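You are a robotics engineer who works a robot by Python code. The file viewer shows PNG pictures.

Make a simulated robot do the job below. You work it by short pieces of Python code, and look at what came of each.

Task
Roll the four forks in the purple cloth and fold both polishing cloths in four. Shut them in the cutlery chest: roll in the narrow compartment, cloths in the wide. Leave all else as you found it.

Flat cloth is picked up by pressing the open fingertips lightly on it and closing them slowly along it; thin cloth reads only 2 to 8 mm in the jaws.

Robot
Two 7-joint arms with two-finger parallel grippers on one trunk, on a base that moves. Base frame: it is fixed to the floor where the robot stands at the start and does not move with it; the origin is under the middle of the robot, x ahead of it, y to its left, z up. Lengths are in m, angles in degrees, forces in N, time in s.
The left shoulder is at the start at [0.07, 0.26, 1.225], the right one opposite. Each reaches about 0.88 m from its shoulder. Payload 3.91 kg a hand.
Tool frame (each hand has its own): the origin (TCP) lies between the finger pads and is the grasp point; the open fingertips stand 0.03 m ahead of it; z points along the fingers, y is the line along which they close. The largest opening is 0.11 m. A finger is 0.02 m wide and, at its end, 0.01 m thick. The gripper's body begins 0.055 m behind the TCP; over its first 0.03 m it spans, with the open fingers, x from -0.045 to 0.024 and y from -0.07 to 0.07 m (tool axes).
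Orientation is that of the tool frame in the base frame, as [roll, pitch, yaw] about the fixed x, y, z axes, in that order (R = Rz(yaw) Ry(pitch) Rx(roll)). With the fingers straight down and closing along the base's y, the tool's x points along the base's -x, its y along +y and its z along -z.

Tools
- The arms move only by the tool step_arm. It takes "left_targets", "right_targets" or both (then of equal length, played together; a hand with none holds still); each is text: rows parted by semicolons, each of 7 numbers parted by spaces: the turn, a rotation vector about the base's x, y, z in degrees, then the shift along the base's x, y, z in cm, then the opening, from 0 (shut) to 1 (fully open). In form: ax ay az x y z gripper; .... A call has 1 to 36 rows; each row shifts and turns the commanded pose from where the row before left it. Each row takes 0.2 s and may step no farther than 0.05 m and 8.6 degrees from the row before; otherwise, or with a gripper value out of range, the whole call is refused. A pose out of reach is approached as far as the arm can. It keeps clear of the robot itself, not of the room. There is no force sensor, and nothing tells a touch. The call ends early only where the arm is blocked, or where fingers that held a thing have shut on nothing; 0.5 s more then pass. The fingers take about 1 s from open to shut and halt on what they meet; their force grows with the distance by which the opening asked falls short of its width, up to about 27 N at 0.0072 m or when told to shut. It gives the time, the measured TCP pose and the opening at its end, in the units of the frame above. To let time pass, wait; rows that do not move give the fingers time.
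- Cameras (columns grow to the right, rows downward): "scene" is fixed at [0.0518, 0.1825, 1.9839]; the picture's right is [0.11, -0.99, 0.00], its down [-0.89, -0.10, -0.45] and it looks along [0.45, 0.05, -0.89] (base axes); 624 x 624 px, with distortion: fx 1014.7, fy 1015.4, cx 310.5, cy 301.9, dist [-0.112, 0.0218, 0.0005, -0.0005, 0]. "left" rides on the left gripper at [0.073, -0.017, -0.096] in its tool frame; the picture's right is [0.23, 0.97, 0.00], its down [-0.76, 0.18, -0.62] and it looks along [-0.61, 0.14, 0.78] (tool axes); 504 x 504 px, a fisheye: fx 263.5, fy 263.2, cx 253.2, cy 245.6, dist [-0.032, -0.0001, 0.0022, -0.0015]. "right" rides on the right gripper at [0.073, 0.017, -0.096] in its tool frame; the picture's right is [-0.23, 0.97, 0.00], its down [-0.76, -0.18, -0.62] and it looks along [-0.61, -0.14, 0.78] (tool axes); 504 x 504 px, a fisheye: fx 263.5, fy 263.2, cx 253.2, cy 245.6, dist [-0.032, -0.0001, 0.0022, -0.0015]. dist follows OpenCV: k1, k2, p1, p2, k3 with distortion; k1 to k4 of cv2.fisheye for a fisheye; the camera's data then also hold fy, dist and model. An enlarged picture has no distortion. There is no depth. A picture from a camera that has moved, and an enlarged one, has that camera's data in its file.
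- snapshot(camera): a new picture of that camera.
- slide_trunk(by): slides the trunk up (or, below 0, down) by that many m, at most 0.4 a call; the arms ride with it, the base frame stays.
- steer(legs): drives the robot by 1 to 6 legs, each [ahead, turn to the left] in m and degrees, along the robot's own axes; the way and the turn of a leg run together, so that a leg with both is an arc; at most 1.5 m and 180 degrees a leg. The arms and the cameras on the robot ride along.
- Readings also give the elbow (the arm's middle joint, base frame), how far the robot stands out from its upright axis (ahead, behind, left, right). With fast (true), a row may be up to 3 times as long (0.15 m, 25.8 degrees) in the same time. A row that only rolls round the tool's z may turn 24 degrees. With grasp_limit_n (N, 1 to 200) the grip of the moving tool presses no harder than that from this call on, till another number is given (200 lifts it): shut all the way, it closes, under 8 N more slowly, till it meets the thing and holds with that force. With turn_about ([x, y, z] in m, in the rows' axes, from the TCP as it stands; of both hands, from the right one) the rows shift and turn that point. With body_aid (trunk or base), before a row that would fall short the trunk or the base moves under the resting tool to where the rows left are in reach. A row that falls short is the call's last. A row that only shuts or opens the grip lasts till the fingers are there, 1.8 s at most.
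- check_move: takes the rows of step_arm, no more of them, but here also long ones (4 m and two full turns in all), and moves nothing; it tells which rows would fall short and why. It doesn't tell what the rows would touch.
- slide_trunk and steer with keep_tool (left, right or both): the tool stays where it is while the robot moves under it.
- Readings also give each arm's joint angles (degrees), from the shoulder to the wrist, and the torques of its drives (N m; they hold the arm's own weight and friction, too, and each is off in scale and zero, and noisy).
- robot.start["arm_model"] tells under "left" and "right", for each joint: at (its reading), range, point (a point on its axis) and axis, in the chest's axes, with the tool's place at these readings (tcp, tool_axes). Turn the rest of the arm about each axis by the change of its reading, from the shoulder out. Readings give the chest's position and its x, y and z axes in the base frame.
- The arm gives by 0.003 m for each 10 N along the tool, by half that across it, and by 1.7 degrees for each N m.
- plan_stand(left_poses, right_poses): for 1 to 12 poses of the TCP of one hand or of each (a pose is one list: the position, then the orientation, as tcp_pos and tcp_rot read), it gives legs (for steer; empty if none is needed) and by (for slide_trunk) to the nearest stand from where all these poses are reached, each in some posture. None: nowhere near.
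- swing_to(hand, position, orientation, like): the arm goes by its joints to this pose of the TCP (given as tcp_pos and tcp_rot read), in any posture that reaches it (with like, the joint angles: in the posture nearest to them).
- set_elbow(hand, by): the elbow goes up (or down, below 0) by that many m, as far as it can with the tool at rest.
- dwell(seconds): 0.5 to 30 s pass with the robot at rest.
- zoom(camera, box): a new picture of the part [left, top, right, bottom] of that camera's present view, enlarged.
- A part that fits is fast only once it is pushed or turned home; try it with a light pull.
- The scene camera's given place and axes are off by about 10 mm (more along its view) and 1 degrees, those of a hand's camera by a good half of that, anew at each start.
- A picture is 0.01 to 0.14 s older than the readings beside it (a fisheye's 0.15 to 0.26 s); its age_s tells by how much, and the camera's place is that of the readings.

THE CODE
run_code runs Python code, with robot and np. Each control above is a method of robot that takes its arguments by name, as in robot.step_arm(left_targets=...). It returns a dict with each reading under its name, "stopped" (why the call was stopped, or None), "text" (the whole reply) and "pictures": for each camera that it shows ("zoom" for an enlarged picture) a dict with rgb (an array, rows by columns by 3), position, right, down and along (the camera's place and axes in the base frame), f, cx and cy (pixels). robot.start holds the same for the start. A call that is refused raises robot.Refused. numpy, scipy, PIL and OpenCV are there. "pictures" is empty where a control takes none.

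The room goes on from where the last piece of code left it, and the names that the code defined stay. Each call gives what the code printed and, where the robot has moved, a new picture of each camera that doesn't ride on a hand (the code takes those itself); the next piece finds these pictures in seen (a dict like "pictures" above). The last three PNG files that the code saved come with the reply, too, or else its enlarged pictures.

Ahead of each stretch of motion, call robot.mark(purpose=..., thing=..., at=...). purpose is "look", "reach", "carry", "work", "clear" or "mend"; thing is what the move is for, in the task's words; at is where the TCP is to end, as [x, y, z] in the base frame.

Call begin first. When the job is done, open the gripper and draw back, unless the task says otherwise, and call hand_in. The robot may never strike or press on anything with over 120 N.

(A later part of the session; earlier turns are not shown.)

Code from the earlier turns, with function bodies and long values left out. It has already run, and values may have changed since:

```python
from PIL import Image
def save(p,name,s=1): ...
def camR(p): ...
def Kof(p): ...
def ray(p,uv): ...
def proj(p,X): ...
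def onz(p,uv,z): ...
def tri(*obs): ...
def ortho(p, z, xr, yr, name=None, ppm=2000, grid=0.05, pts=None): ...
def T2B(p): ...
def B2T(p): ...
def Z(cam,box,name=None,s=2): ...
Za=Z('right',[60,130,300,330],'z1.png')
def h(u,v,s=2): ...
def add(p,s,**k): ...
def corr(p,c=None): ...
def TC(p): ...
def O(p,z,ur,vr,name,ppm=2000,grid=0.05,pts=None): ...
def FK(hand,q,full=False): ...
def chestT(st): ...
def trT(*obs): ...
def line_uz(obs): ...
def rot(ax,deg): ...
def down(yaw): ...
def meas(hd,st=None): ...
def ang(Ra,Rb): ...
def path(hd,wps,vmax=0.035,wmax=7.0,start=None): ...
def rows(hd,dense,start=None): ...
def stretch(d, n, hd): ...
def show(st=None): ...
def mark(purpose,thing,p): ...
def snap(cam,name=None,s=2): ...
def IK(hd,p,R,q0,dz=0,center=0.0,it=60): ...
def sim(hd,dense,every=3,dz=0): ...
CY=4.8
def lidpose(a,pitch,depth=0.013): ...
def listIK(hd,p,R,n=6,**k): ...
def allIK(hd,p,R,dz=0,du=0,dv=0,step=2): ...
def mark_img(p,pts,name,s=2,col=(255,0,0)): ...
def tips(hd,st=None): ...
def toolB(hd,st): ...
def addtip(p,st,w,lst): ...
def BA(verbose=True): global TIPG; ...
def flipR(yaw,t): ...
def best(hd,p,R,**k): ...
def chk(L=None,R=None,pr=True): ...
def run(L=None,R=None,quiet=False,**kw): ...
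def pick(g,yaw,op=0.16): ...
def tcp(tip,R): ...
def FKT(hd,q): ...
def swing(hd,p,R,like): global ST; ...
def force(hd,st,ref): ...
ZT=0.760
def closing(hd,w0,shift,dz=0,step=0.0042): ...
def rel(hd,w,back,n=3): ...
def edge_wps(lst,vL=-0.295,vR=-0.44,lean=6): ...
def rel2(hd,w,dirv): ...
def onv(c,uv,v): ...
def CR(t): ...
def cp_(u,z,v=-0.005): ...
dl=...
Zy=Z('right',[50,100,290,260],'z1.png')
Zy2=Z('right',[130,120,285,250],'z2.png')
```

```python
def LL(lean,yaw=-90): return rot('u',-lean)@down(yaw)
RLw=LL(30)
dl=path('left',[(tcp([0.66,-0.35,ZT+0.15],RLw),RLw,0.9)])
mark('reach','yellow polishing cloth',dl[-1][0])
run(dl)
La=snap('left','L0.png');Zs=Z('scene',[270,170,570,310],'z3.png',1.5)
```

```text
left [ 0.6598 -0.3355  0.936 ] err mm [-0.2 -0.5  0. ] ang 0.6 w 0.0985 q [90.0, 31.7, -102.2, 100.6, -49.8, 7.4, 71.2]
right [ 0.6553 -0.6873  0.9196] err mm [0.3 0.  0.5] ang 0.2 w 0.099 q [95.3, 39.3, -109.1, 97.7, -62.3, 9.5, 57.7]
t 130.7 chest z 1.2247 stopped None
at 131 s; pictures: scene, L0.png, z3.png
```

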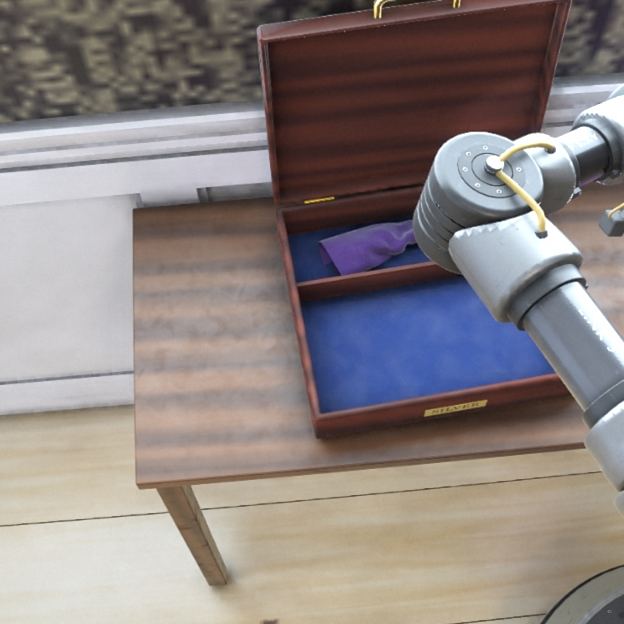

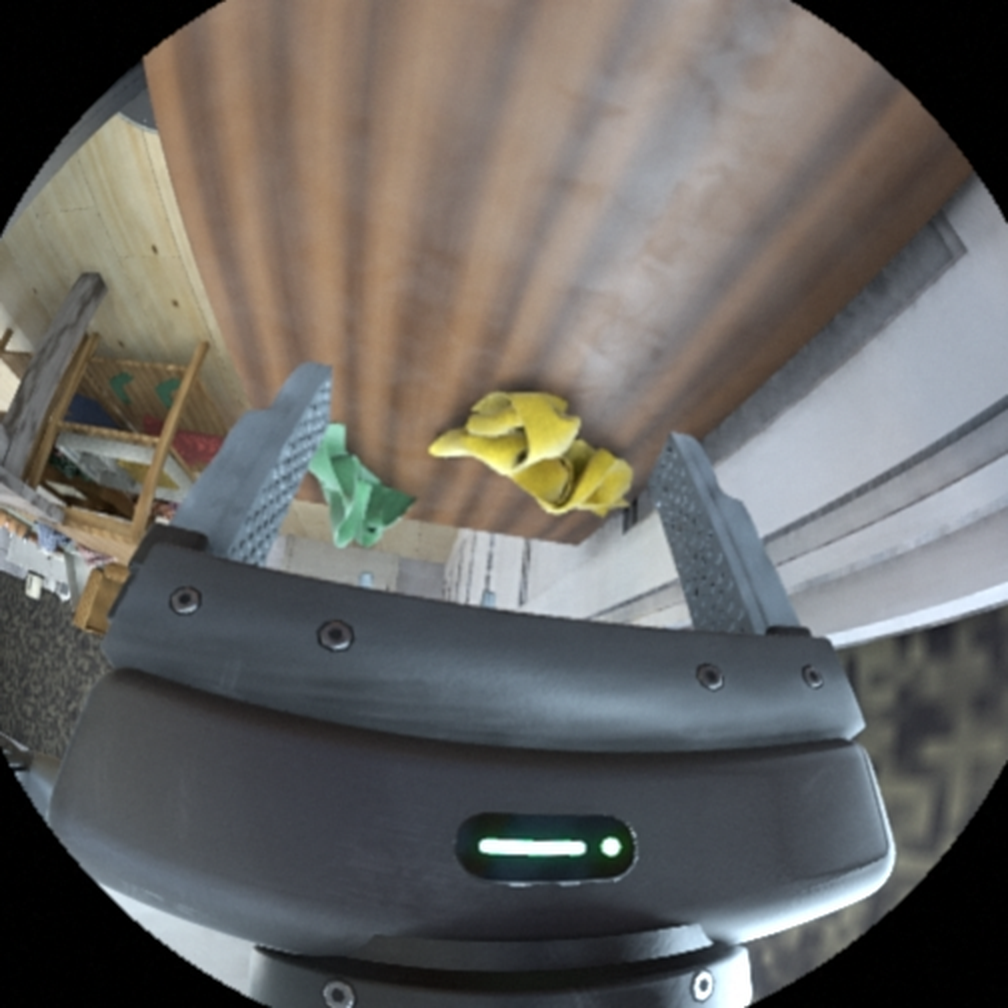

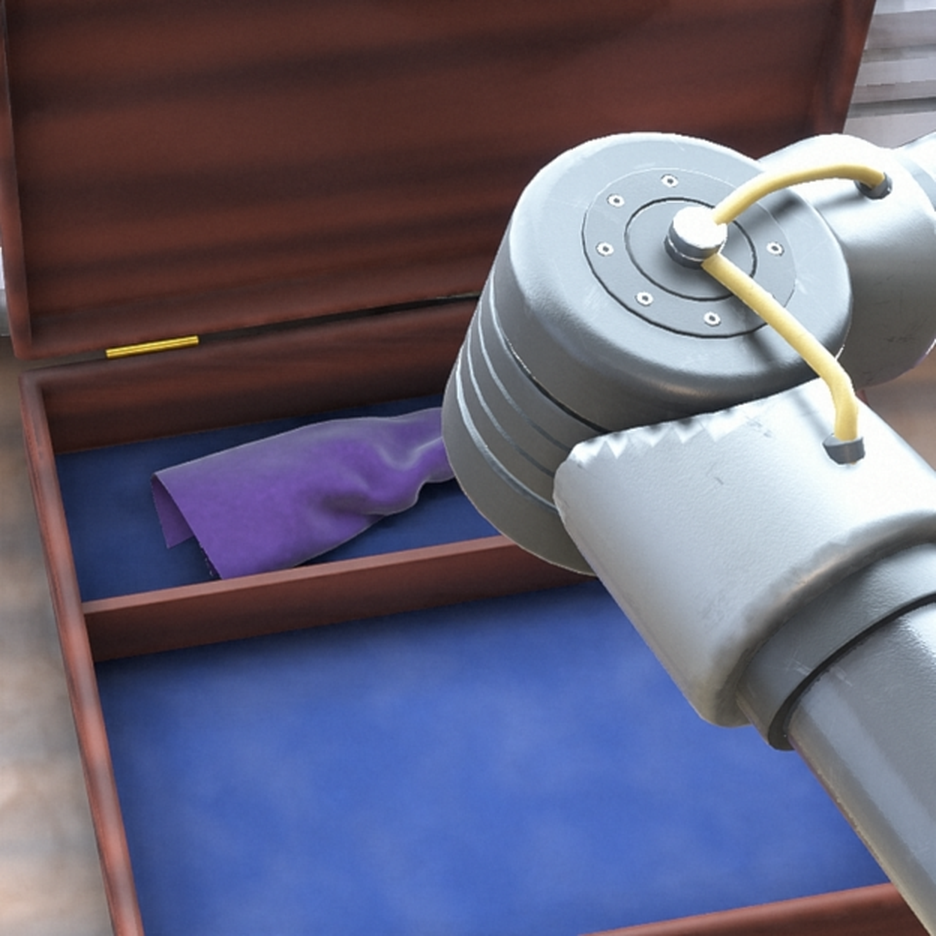

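```python
Zy3=Z('left',[210,180,320,270],'z1.png')
Zg2=Z('left',[135,200,220,285],'z2.png')
O(Za,ZT+0.002,(0.48,0.9),(-0.92,-0.5),'o1.png',ppm=2400,grid=0.02)
```

```text
at 131 s; pictures: z1.png, z2.png, o1.png
```

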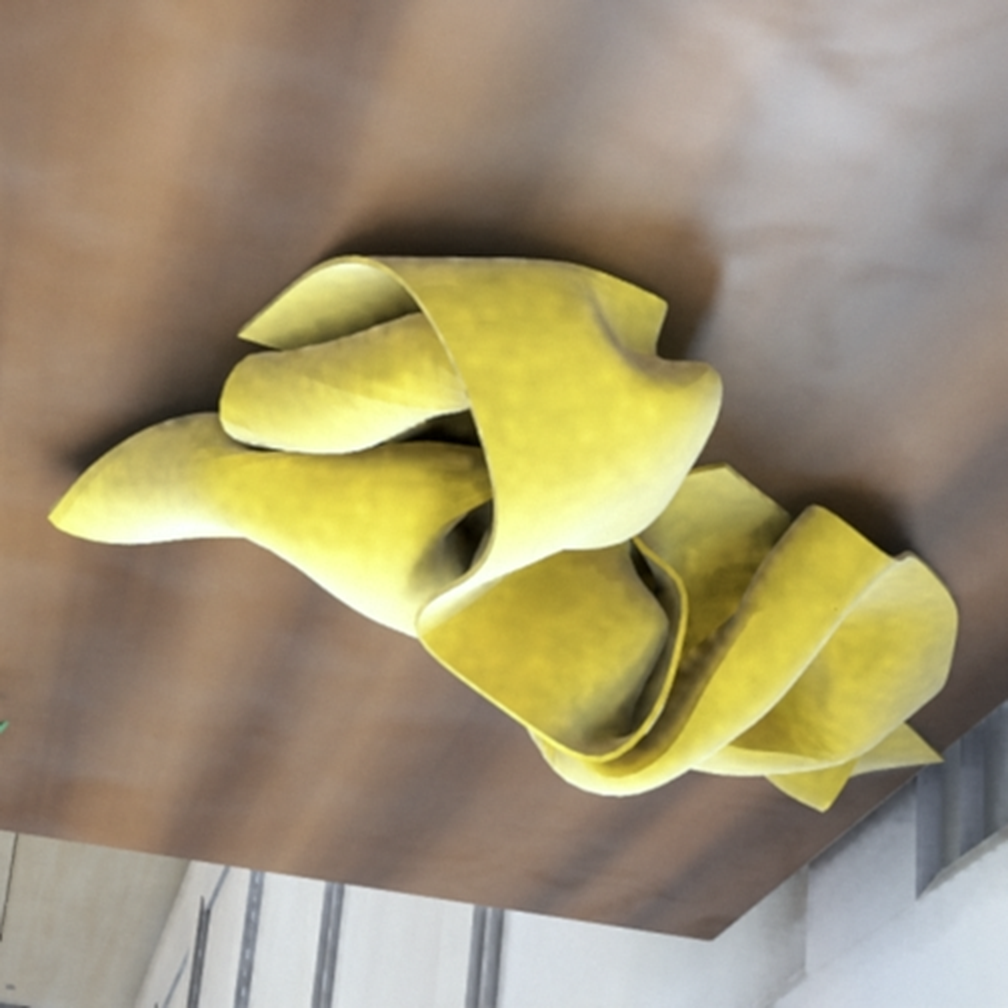

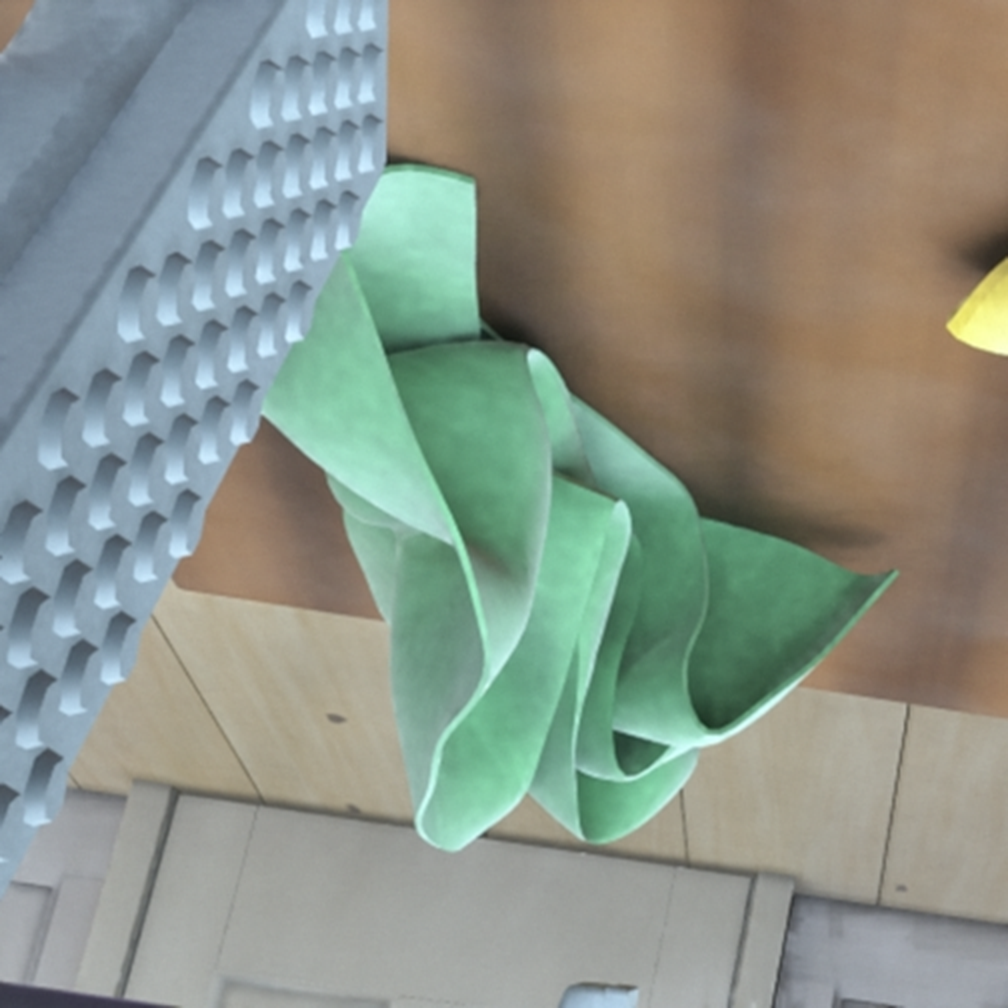

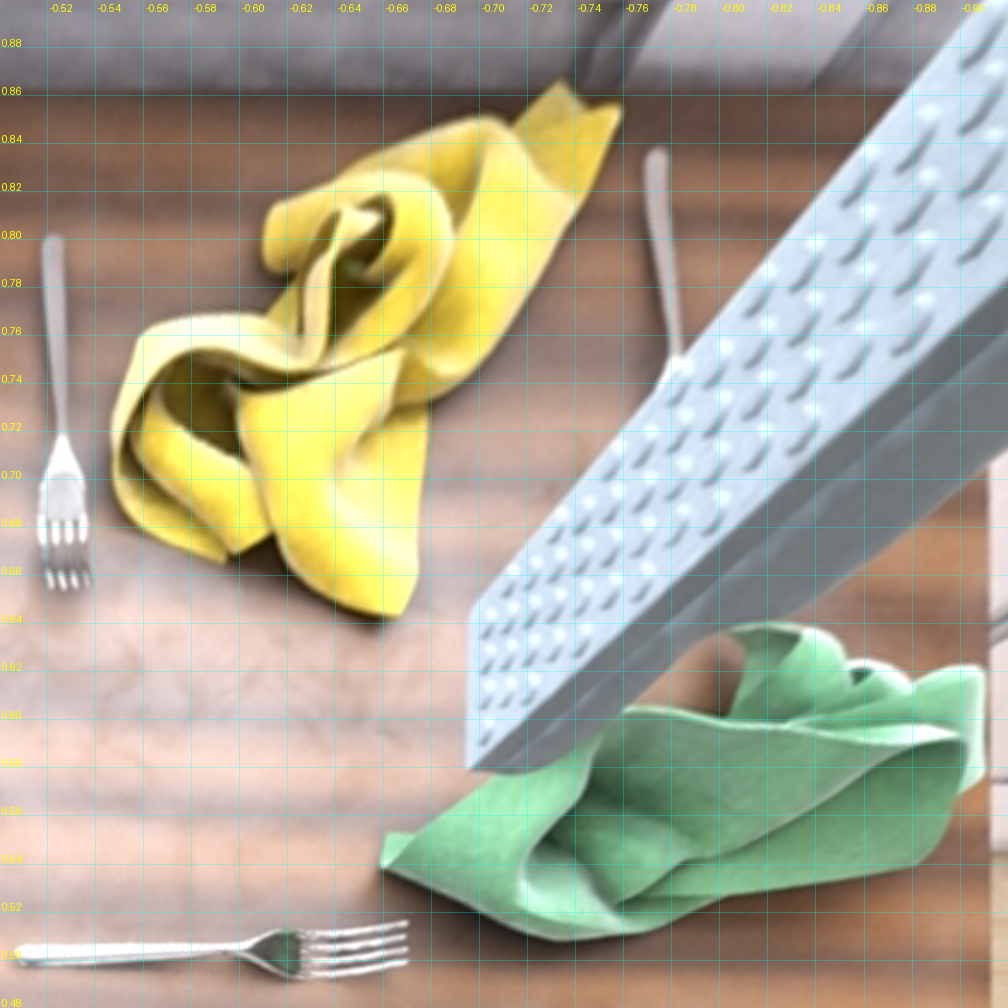

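```python
print('D',trT((Zy3,h(238,336)),(Za,h(771,568))),trT((Zy3,h(238,336)),(Zy2,h(865,579))))
print('D edge bend',trT((Zy3,h(360,257)),(Zy2,h(830,760))))
print('inner fold tip',trT((Zy3,h(222,400)),(Za,h(748,587))))
print('B fold',trT((Zy3,h(49,518)),(Zy2,h(966,261))))
print('B',onz(TC(Zy2),h(827,193),ZT+0.002))
print('C',onz(TC(Zy3),h(725,466),ZT+0.002))
print('A',trT((Zy3,h(943,762)),(Zy,h(142,408))),'A fold',trT((Zy3,h(826,811)),(Zy,h(127,313))))
print('G1',onz(TC(Zg2),h(474,180),ZT+0.002))
Zg3=Z('right',[270,0,380,60],'z1.png')
Zd2=Z('right',[215,160,290,250],'z2.png')
```

```text
D (array([ 0.6663, -0.5932,  0.7631]), array([0.0005, 0.0005])) (array([ 0.6666, -0.594 ,  0.7631]), array([0.0001, 0.0001]))
D edge bend (array([ 0.6831, -0.5513,  0.7691]), array([0.0005, 0.0005]))
inner fold tip (array([ 0.668 , -0.6082,  0.7711]), array([0.0025, 0.0025]))
B fold (array([ 0.6374, -0.6609,  0.7746]), array([0.0002, 0.0002]))
B [ 0.65719912 -0.67066919  0.762     ]
C [ 0.76714053 -0.61107482  0.762     ]
A (array([ 0.8662, -0.7327,  0.7654]), array([0.0001, 0.0001])) A fold (array([ 0.8418, -0.7535,  0.7741]), array([0.0022, 0.0022]))
G1 [ 0.55381568 -0.66147763  0.762     ]
at 131 s; pictures: z1.png, z2.png
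```

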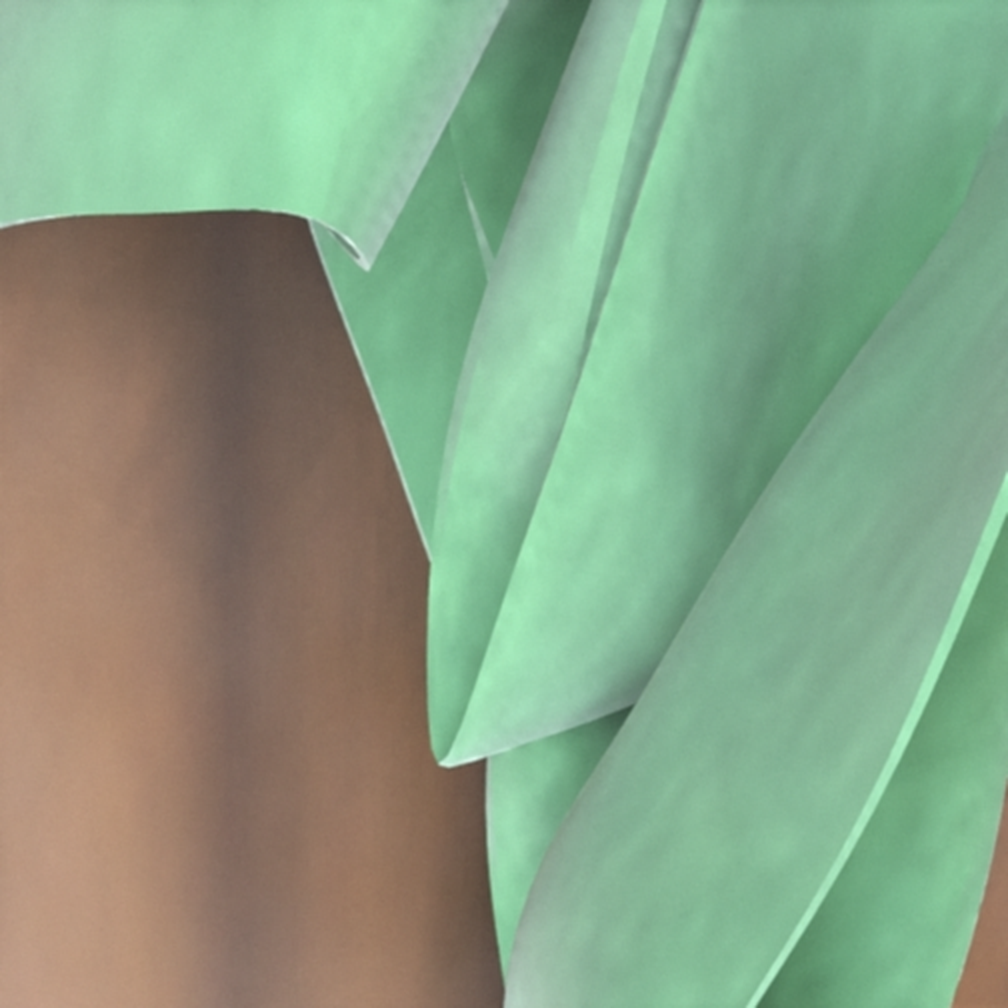

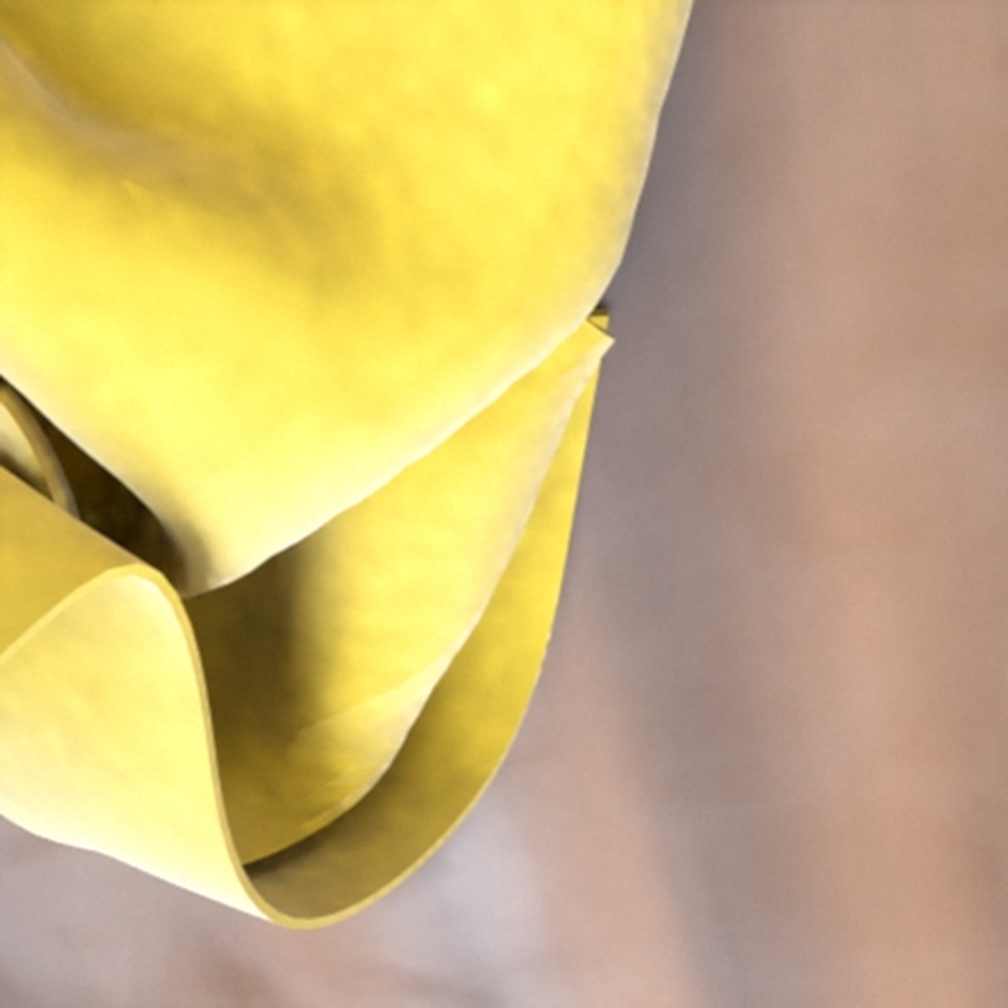

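```python
Rg=down(165);tip=np.array([0.652,-0.6615,ZT])
dr=path('right',[(tcp(tip+[0,-0.002,0.05],Rg),Rg,0.26,9),(tcp(tip+[0,0,0.0005],Rg),Rg,0.255,5)],wmax=8.4)
mark('reach','yellow polishing cloth',dr[-1][0])
run(R=dr)
Rb=snap('right','R1.png')
run(R=closing('right',0.028,[0,0,-0.0005]))
Ra=snap('right','R0.png');Zy3=Z('left',[195,180,305,270],'z1.png')
```

```text
left [ 0.6588 -0.3356  0.9361] err mm [-1.2 -0.6  0.1] ang 0.6 w 0.0985 q [90.3, 31.8, -102.0, 100.9, -50.0, 7.5, 71.5]
right [ 0.6524 -0.6617  0.7928] err mm [ 0.4 -0.2  2.3] ang 0.2 w 0.0288 q [88.7, 22.6, -125.2, 88.2, -54.4, -0.3, -10.5]
t 133.9 chest z 1.2216 stopped None
left [ 0.6588 -0.3355  0.9361] err mm [-1.2 -0.5  0.1] ang 0.6 w 0.0985 q [90.3, 31.8, -102.0, 100.9, -50.0, 7.5, 71.5]
right [ 0.6524 -0.6608  0.7926] err mm [0.4 0.7 2.6] ang 0.4 w 0.0022 q [88.6, 22.5, -125.1, 88.2, -54.5, -0.6, -10.4]
t 136.8 chest z 1.2216 stopped None
at 137 s; pictures: scene, R1.png, R0.png, z1.png
```

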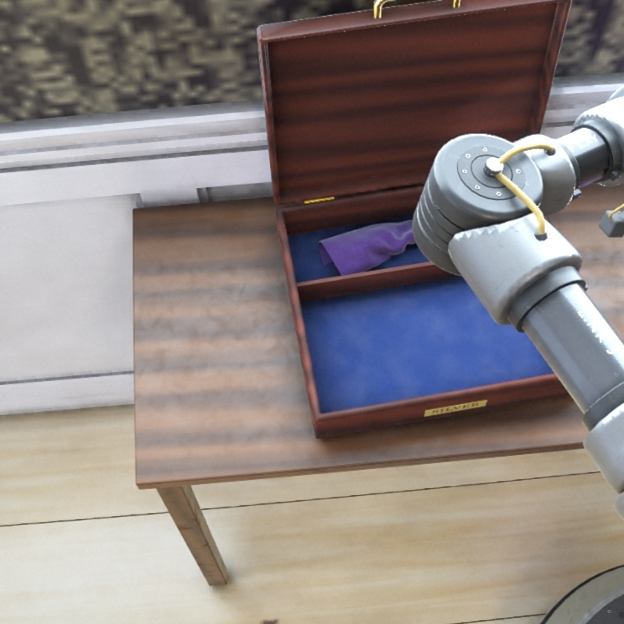

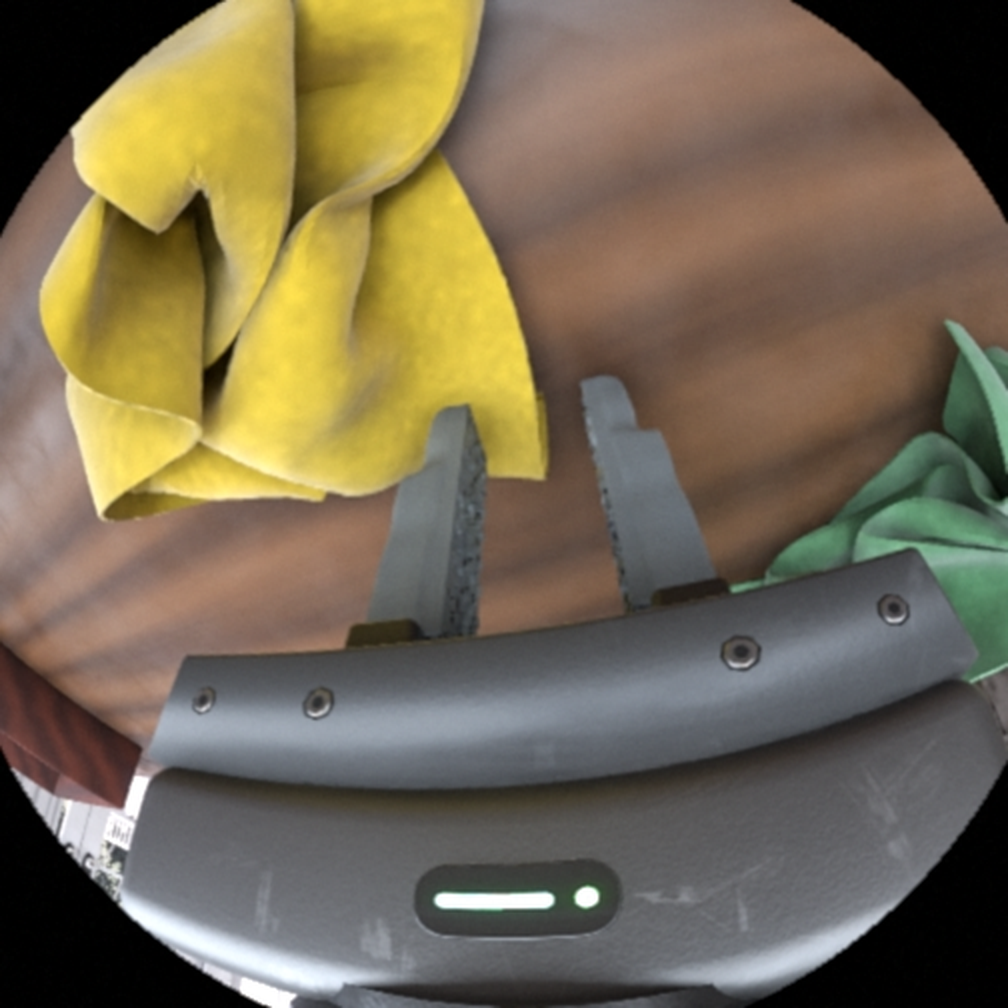

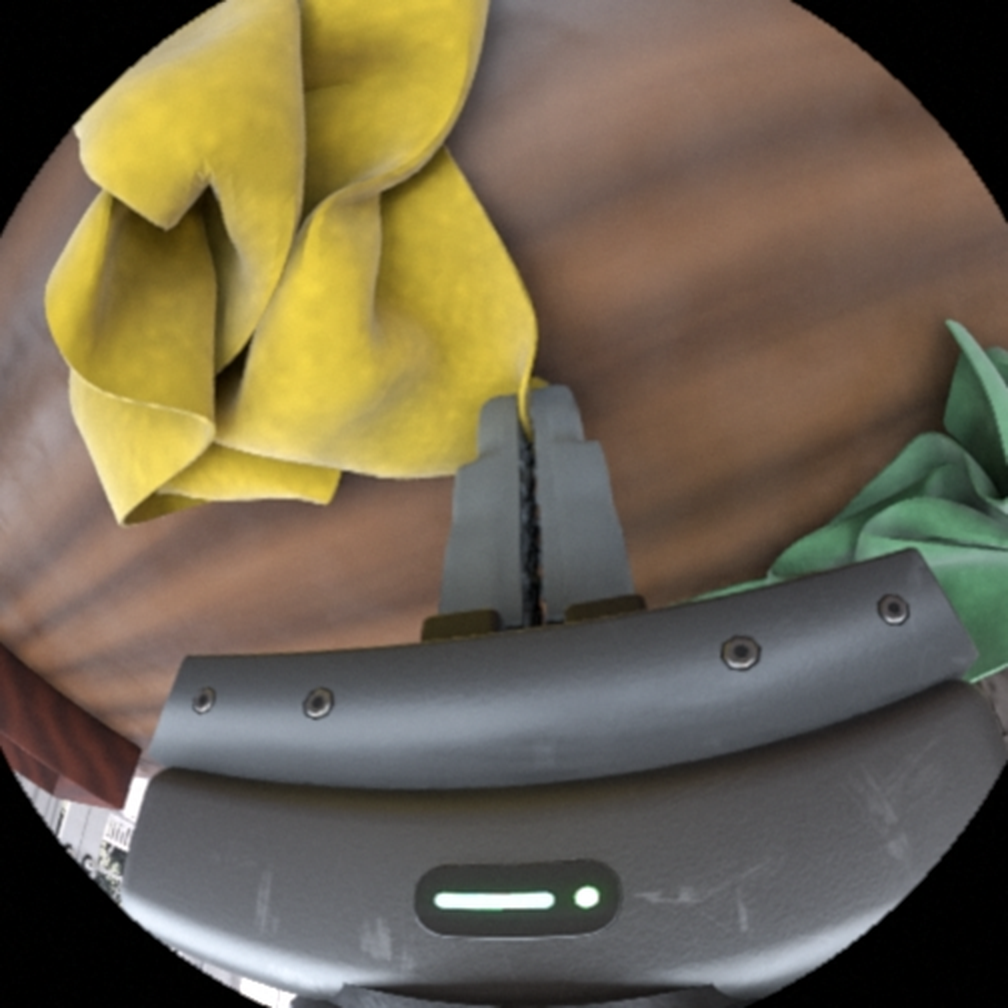

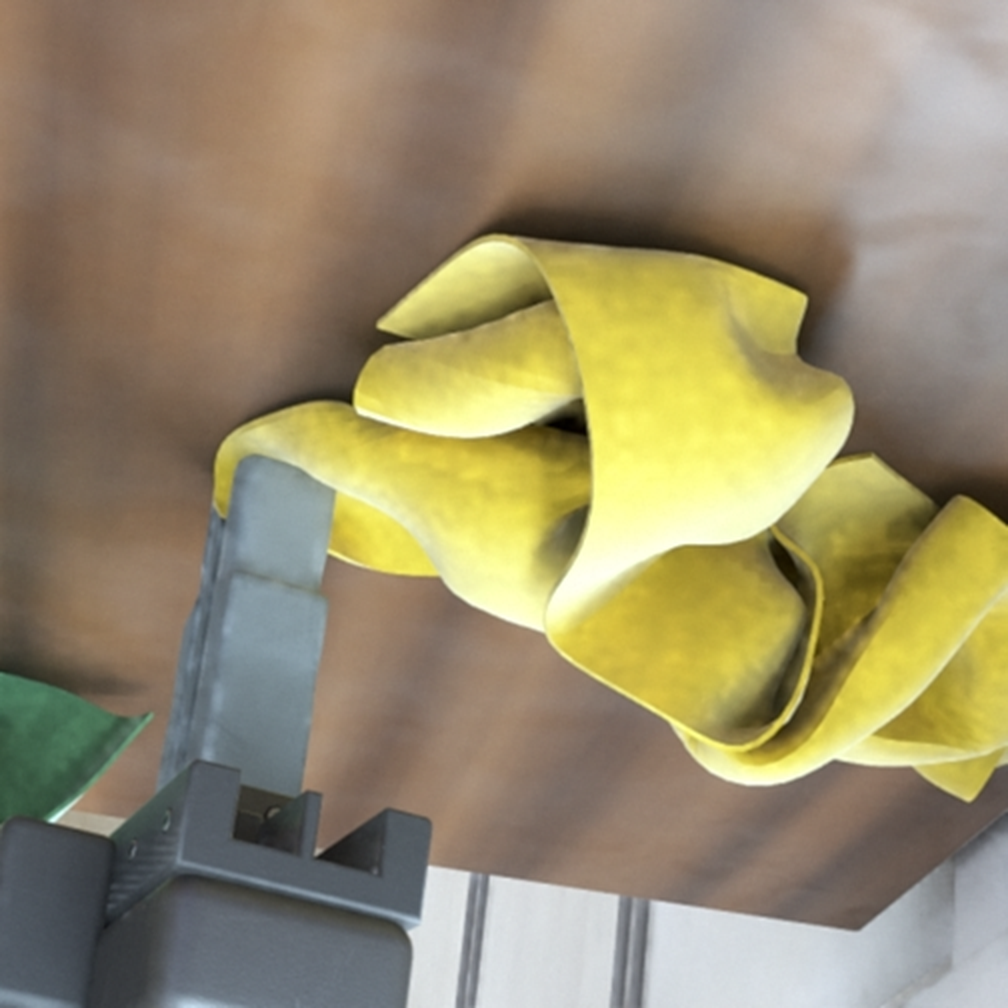

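```python
dr=path('right',[(tcp([0.652,-0.655,ZT+0.07],down(170)),down(170),0,3),(tcp([0.64,-0.62,ZT+0.27],down(215)),down(215),0,7),(tcp([0.62,-0.59,ZT+0.40],down(265)),down(265),0,7)])
RLw=LL(52)
dl=path('left',[(tcp([0.62,-0.34,ZT+0.17],RLw),RLw,0.9,12)])
mark('work','yellow polishing cloth',dr[-1][0])
run(dl,dr)
Ra=snap('right','R0.png');La=snap('left','L0.png')
```

```text
left [ 0.6198 -0.3172  0.9482] err mm [-0.2 -0.9 -0.3] ang 0.4 w 0.0985 q [79.1, 46.8, -96.2, 109.7, -33.0, 12.2, 63.8]
right [ 0.62   -0.5896  1.1896] err mm [-0.   0.4 -0.4] ang 0.4 w 0.0022 q [136.3, 17.2, -118.4, 101.3, -68.7, 40.3, -95.9]
t 140.6 chest z 1.225 stopped None
at 142 s; pictures: scene, R0.png, L0.png
```

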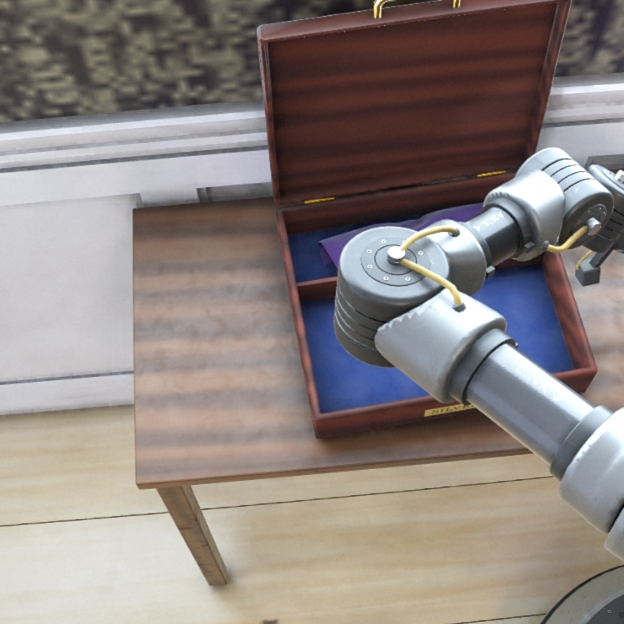

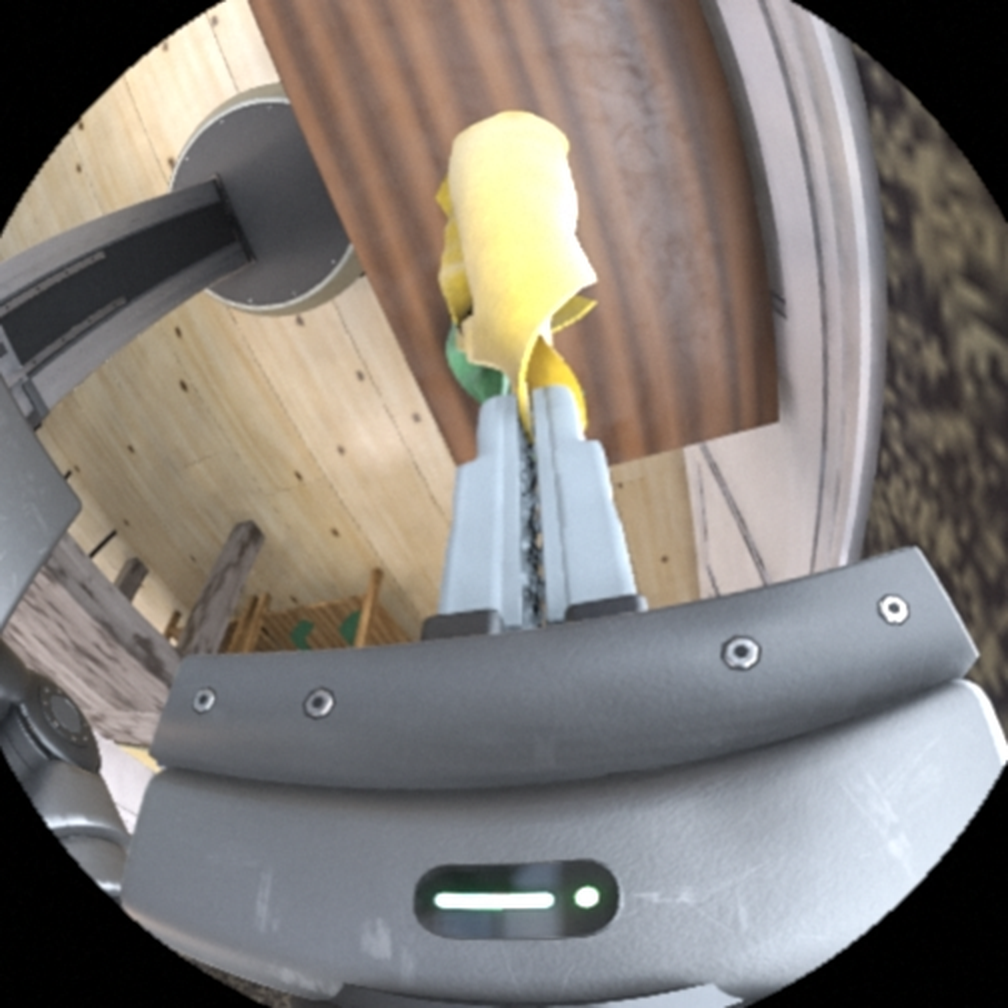

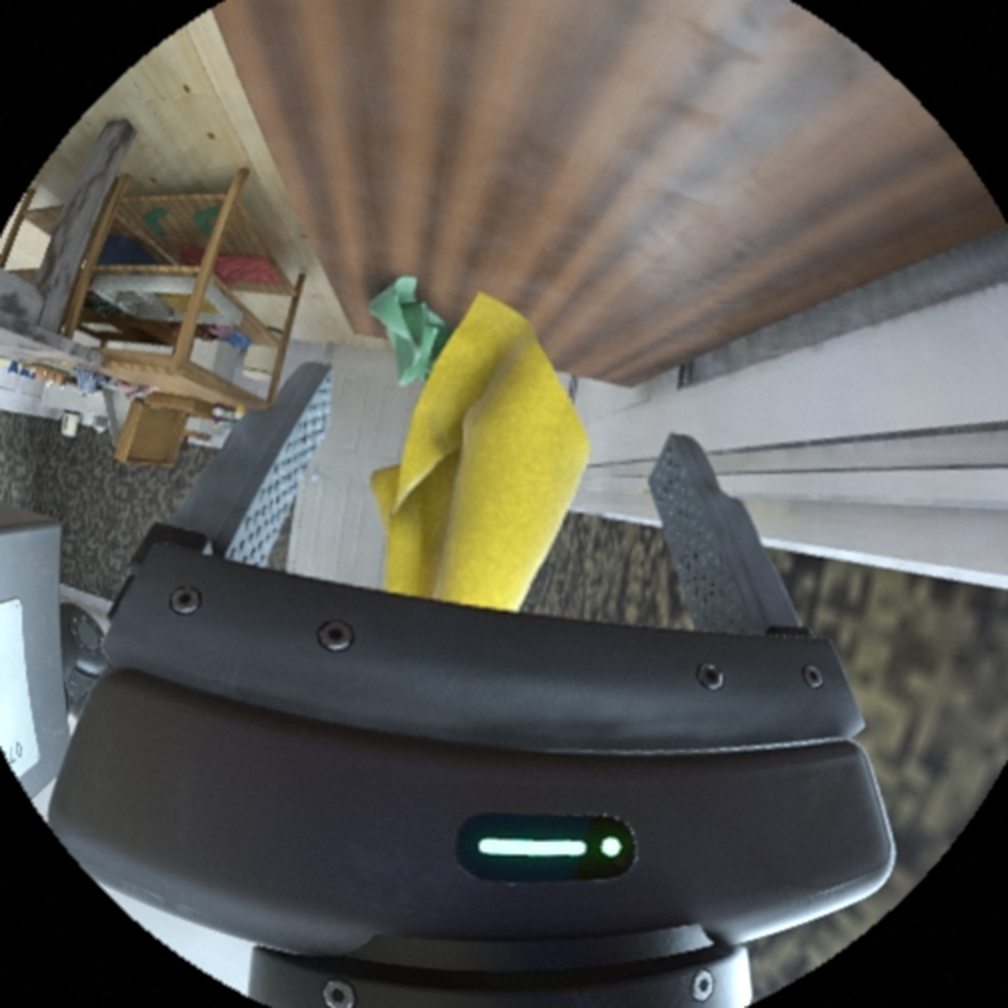

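```python
def upright(p,name,s=2):
    Image.fromarray(np.asarray(p['rgb']).astype(np.uint8)[::-1,::-1]).resize((504*s,504*s),Image.LANCZOS).save(name)
ZL=Z('left',[160,135,330,315],'z1.png');ZR=Z('right',[190,45,330,225],'z2.png')
```

```text
at 146 s; pictures: z1.png, z2.png
```

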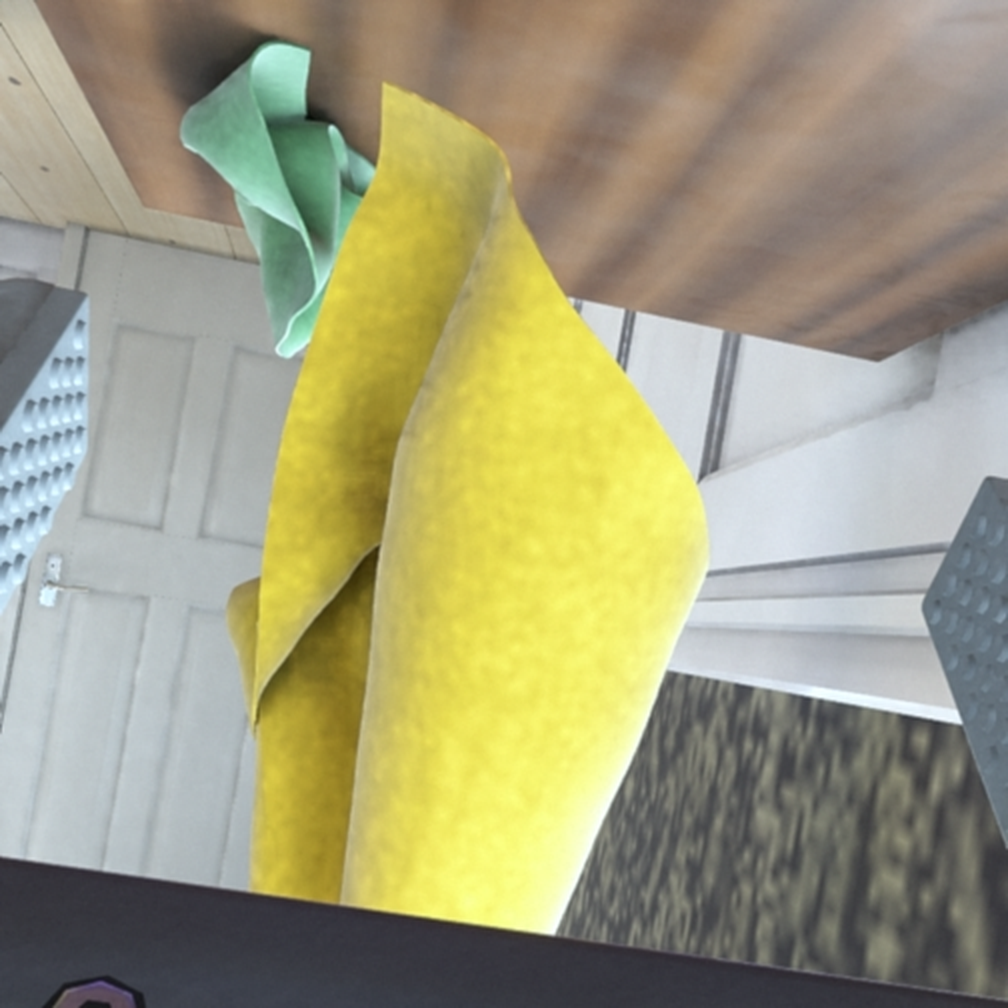

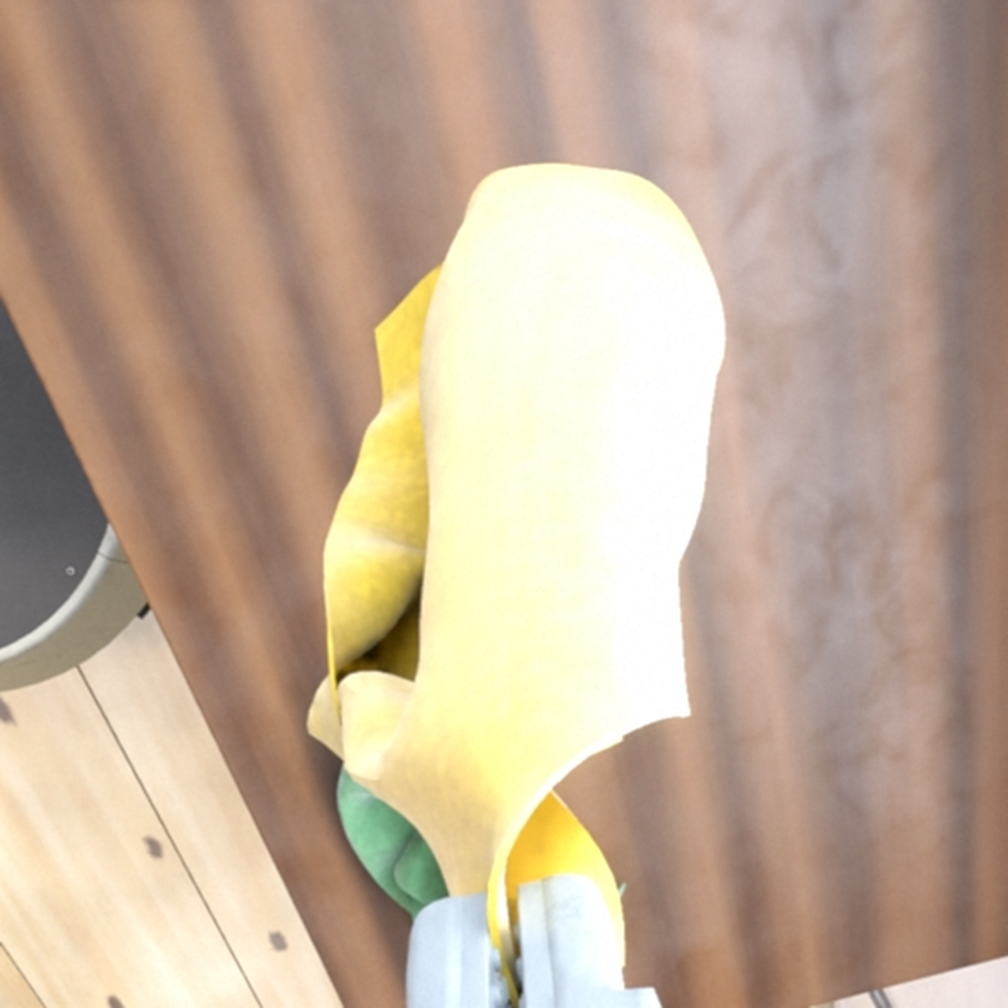

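```python
print('lowest',trT((ZL,h(383,82)),(ZR,h(376,330))))
print('side?',trT((ZL,h(255,725)),(ZR,h(338,720))))
dr=path('right',[(tcp([0.62,-0.59,ZT+0.385],down(185)),down(185),0,10),(tcp([0.62,-0.585,ZT+0.375],down(110)),down(110),0,10)])
mark('work','yellow polishing cloth',dr[-1][0])
run(R=dr)
ST=robot.dwell(seconds=1.0)
Ra=snap('right','R0.png');La=snap('left','L0.png')
ZL=Z('left',[160,115,340,315],'z1.png')
```

```text
lowest (array([ 0.5932, -0.5267,  0.8184]), array([0.0064, 0.0064]))
side? (array([ 0.5747, -0.6029,  0.9896]), array([0.003, 0.003]))
left [ 0.6196 -0.3169  0.9482] err mm [-0.4 -0.5 -0.3] ang 0.4 w 0.0985 q [79.1, 46.9, -96.2, 109.7, -33.0, 12.3, 63.8]
right [ 0.6207 -0.5859  1.1648] err mm [ 0.7 -0.9 -0.2] ang 0.1 w 0.0022 q [131.3, 17.9, -114.3, 102.2, -71.8, 36.0, 60.1]
t 150.5 chest z 1.2248 stopped None
at 153 s; pictures: scene, R0.png, L0.png, z1.png
```

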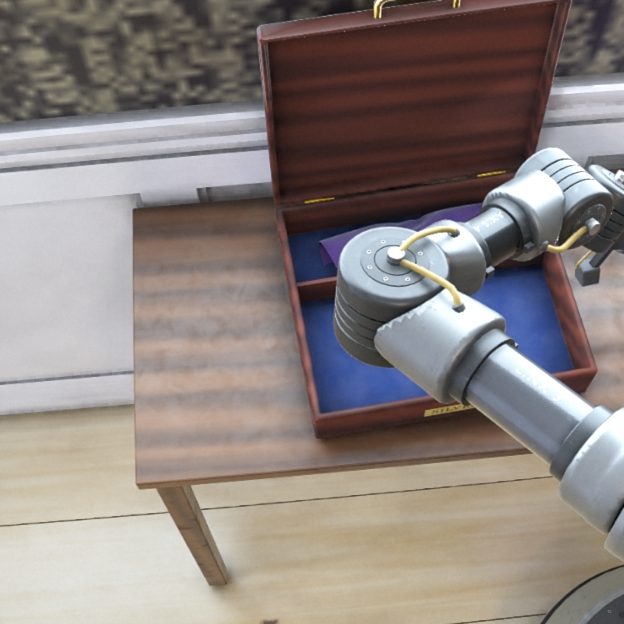

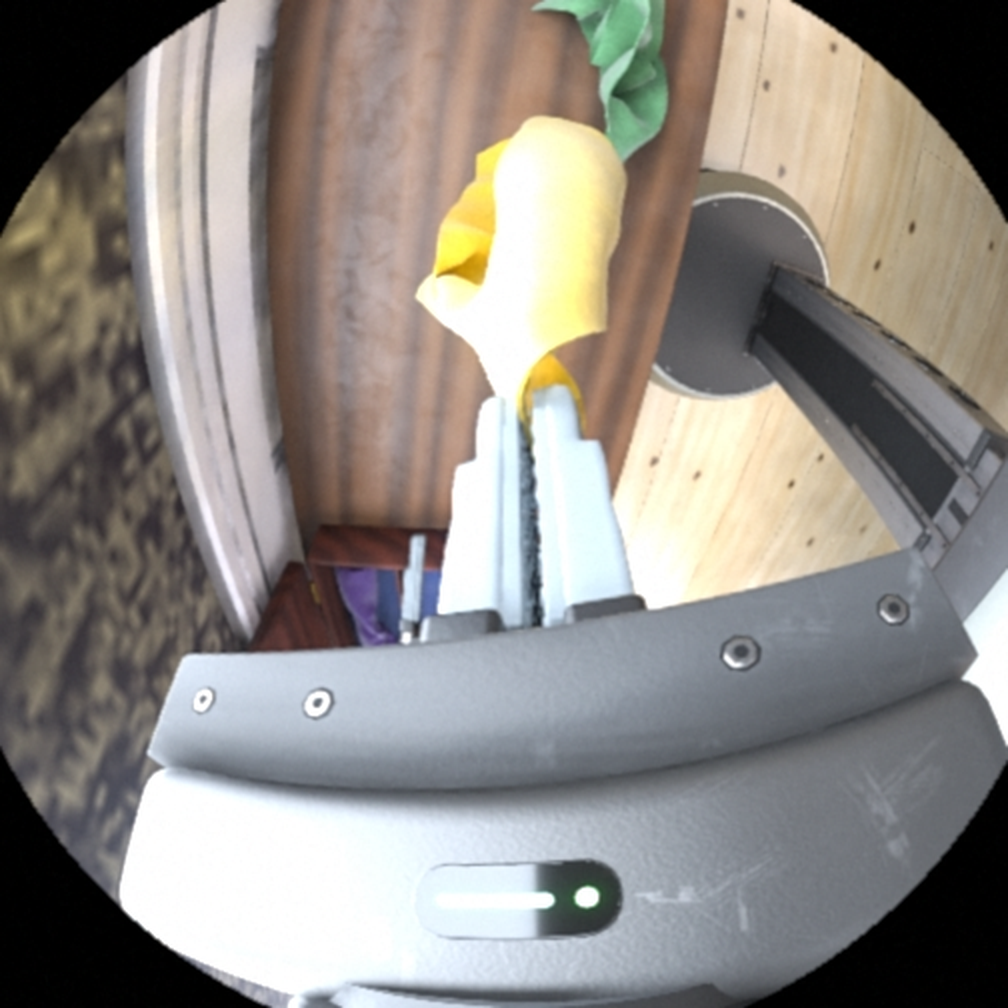

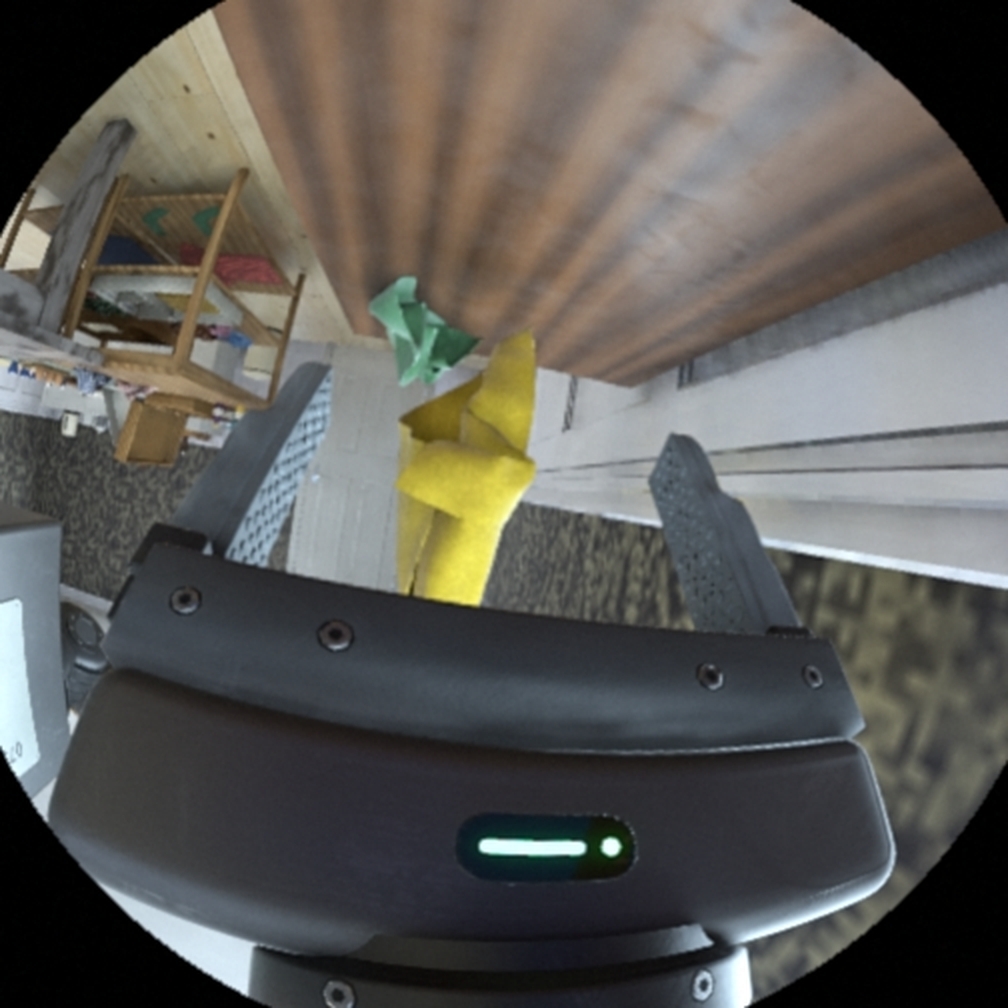

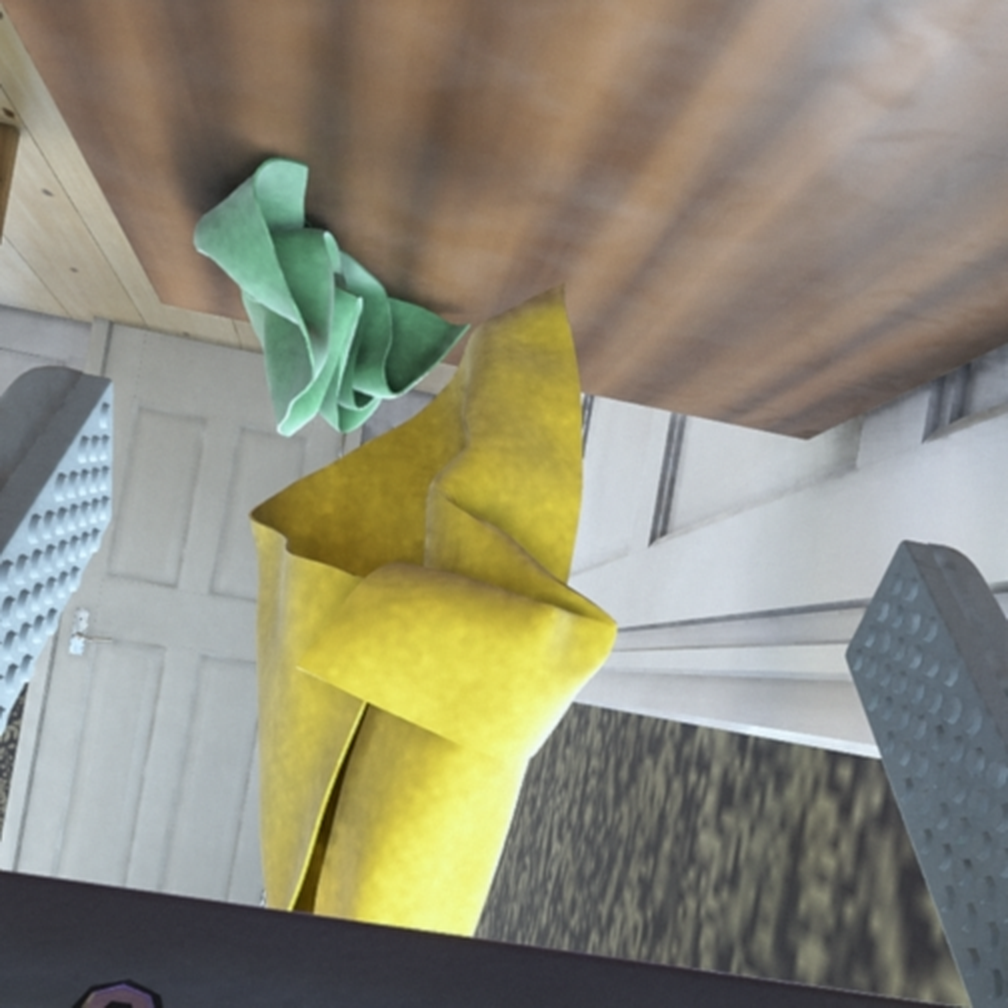

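```python
ZL1=Z('left',[190,200,275,285],'z1.png')
import time
time.sleep(0.4)
ZL2=Z('left',[190,200,275,285],'z2.png')
ZR=Z('right',[190,45,330,225],'z3.png')
```

```text
at 156 s; pictures: z1.png, z2.png, z3.png
```

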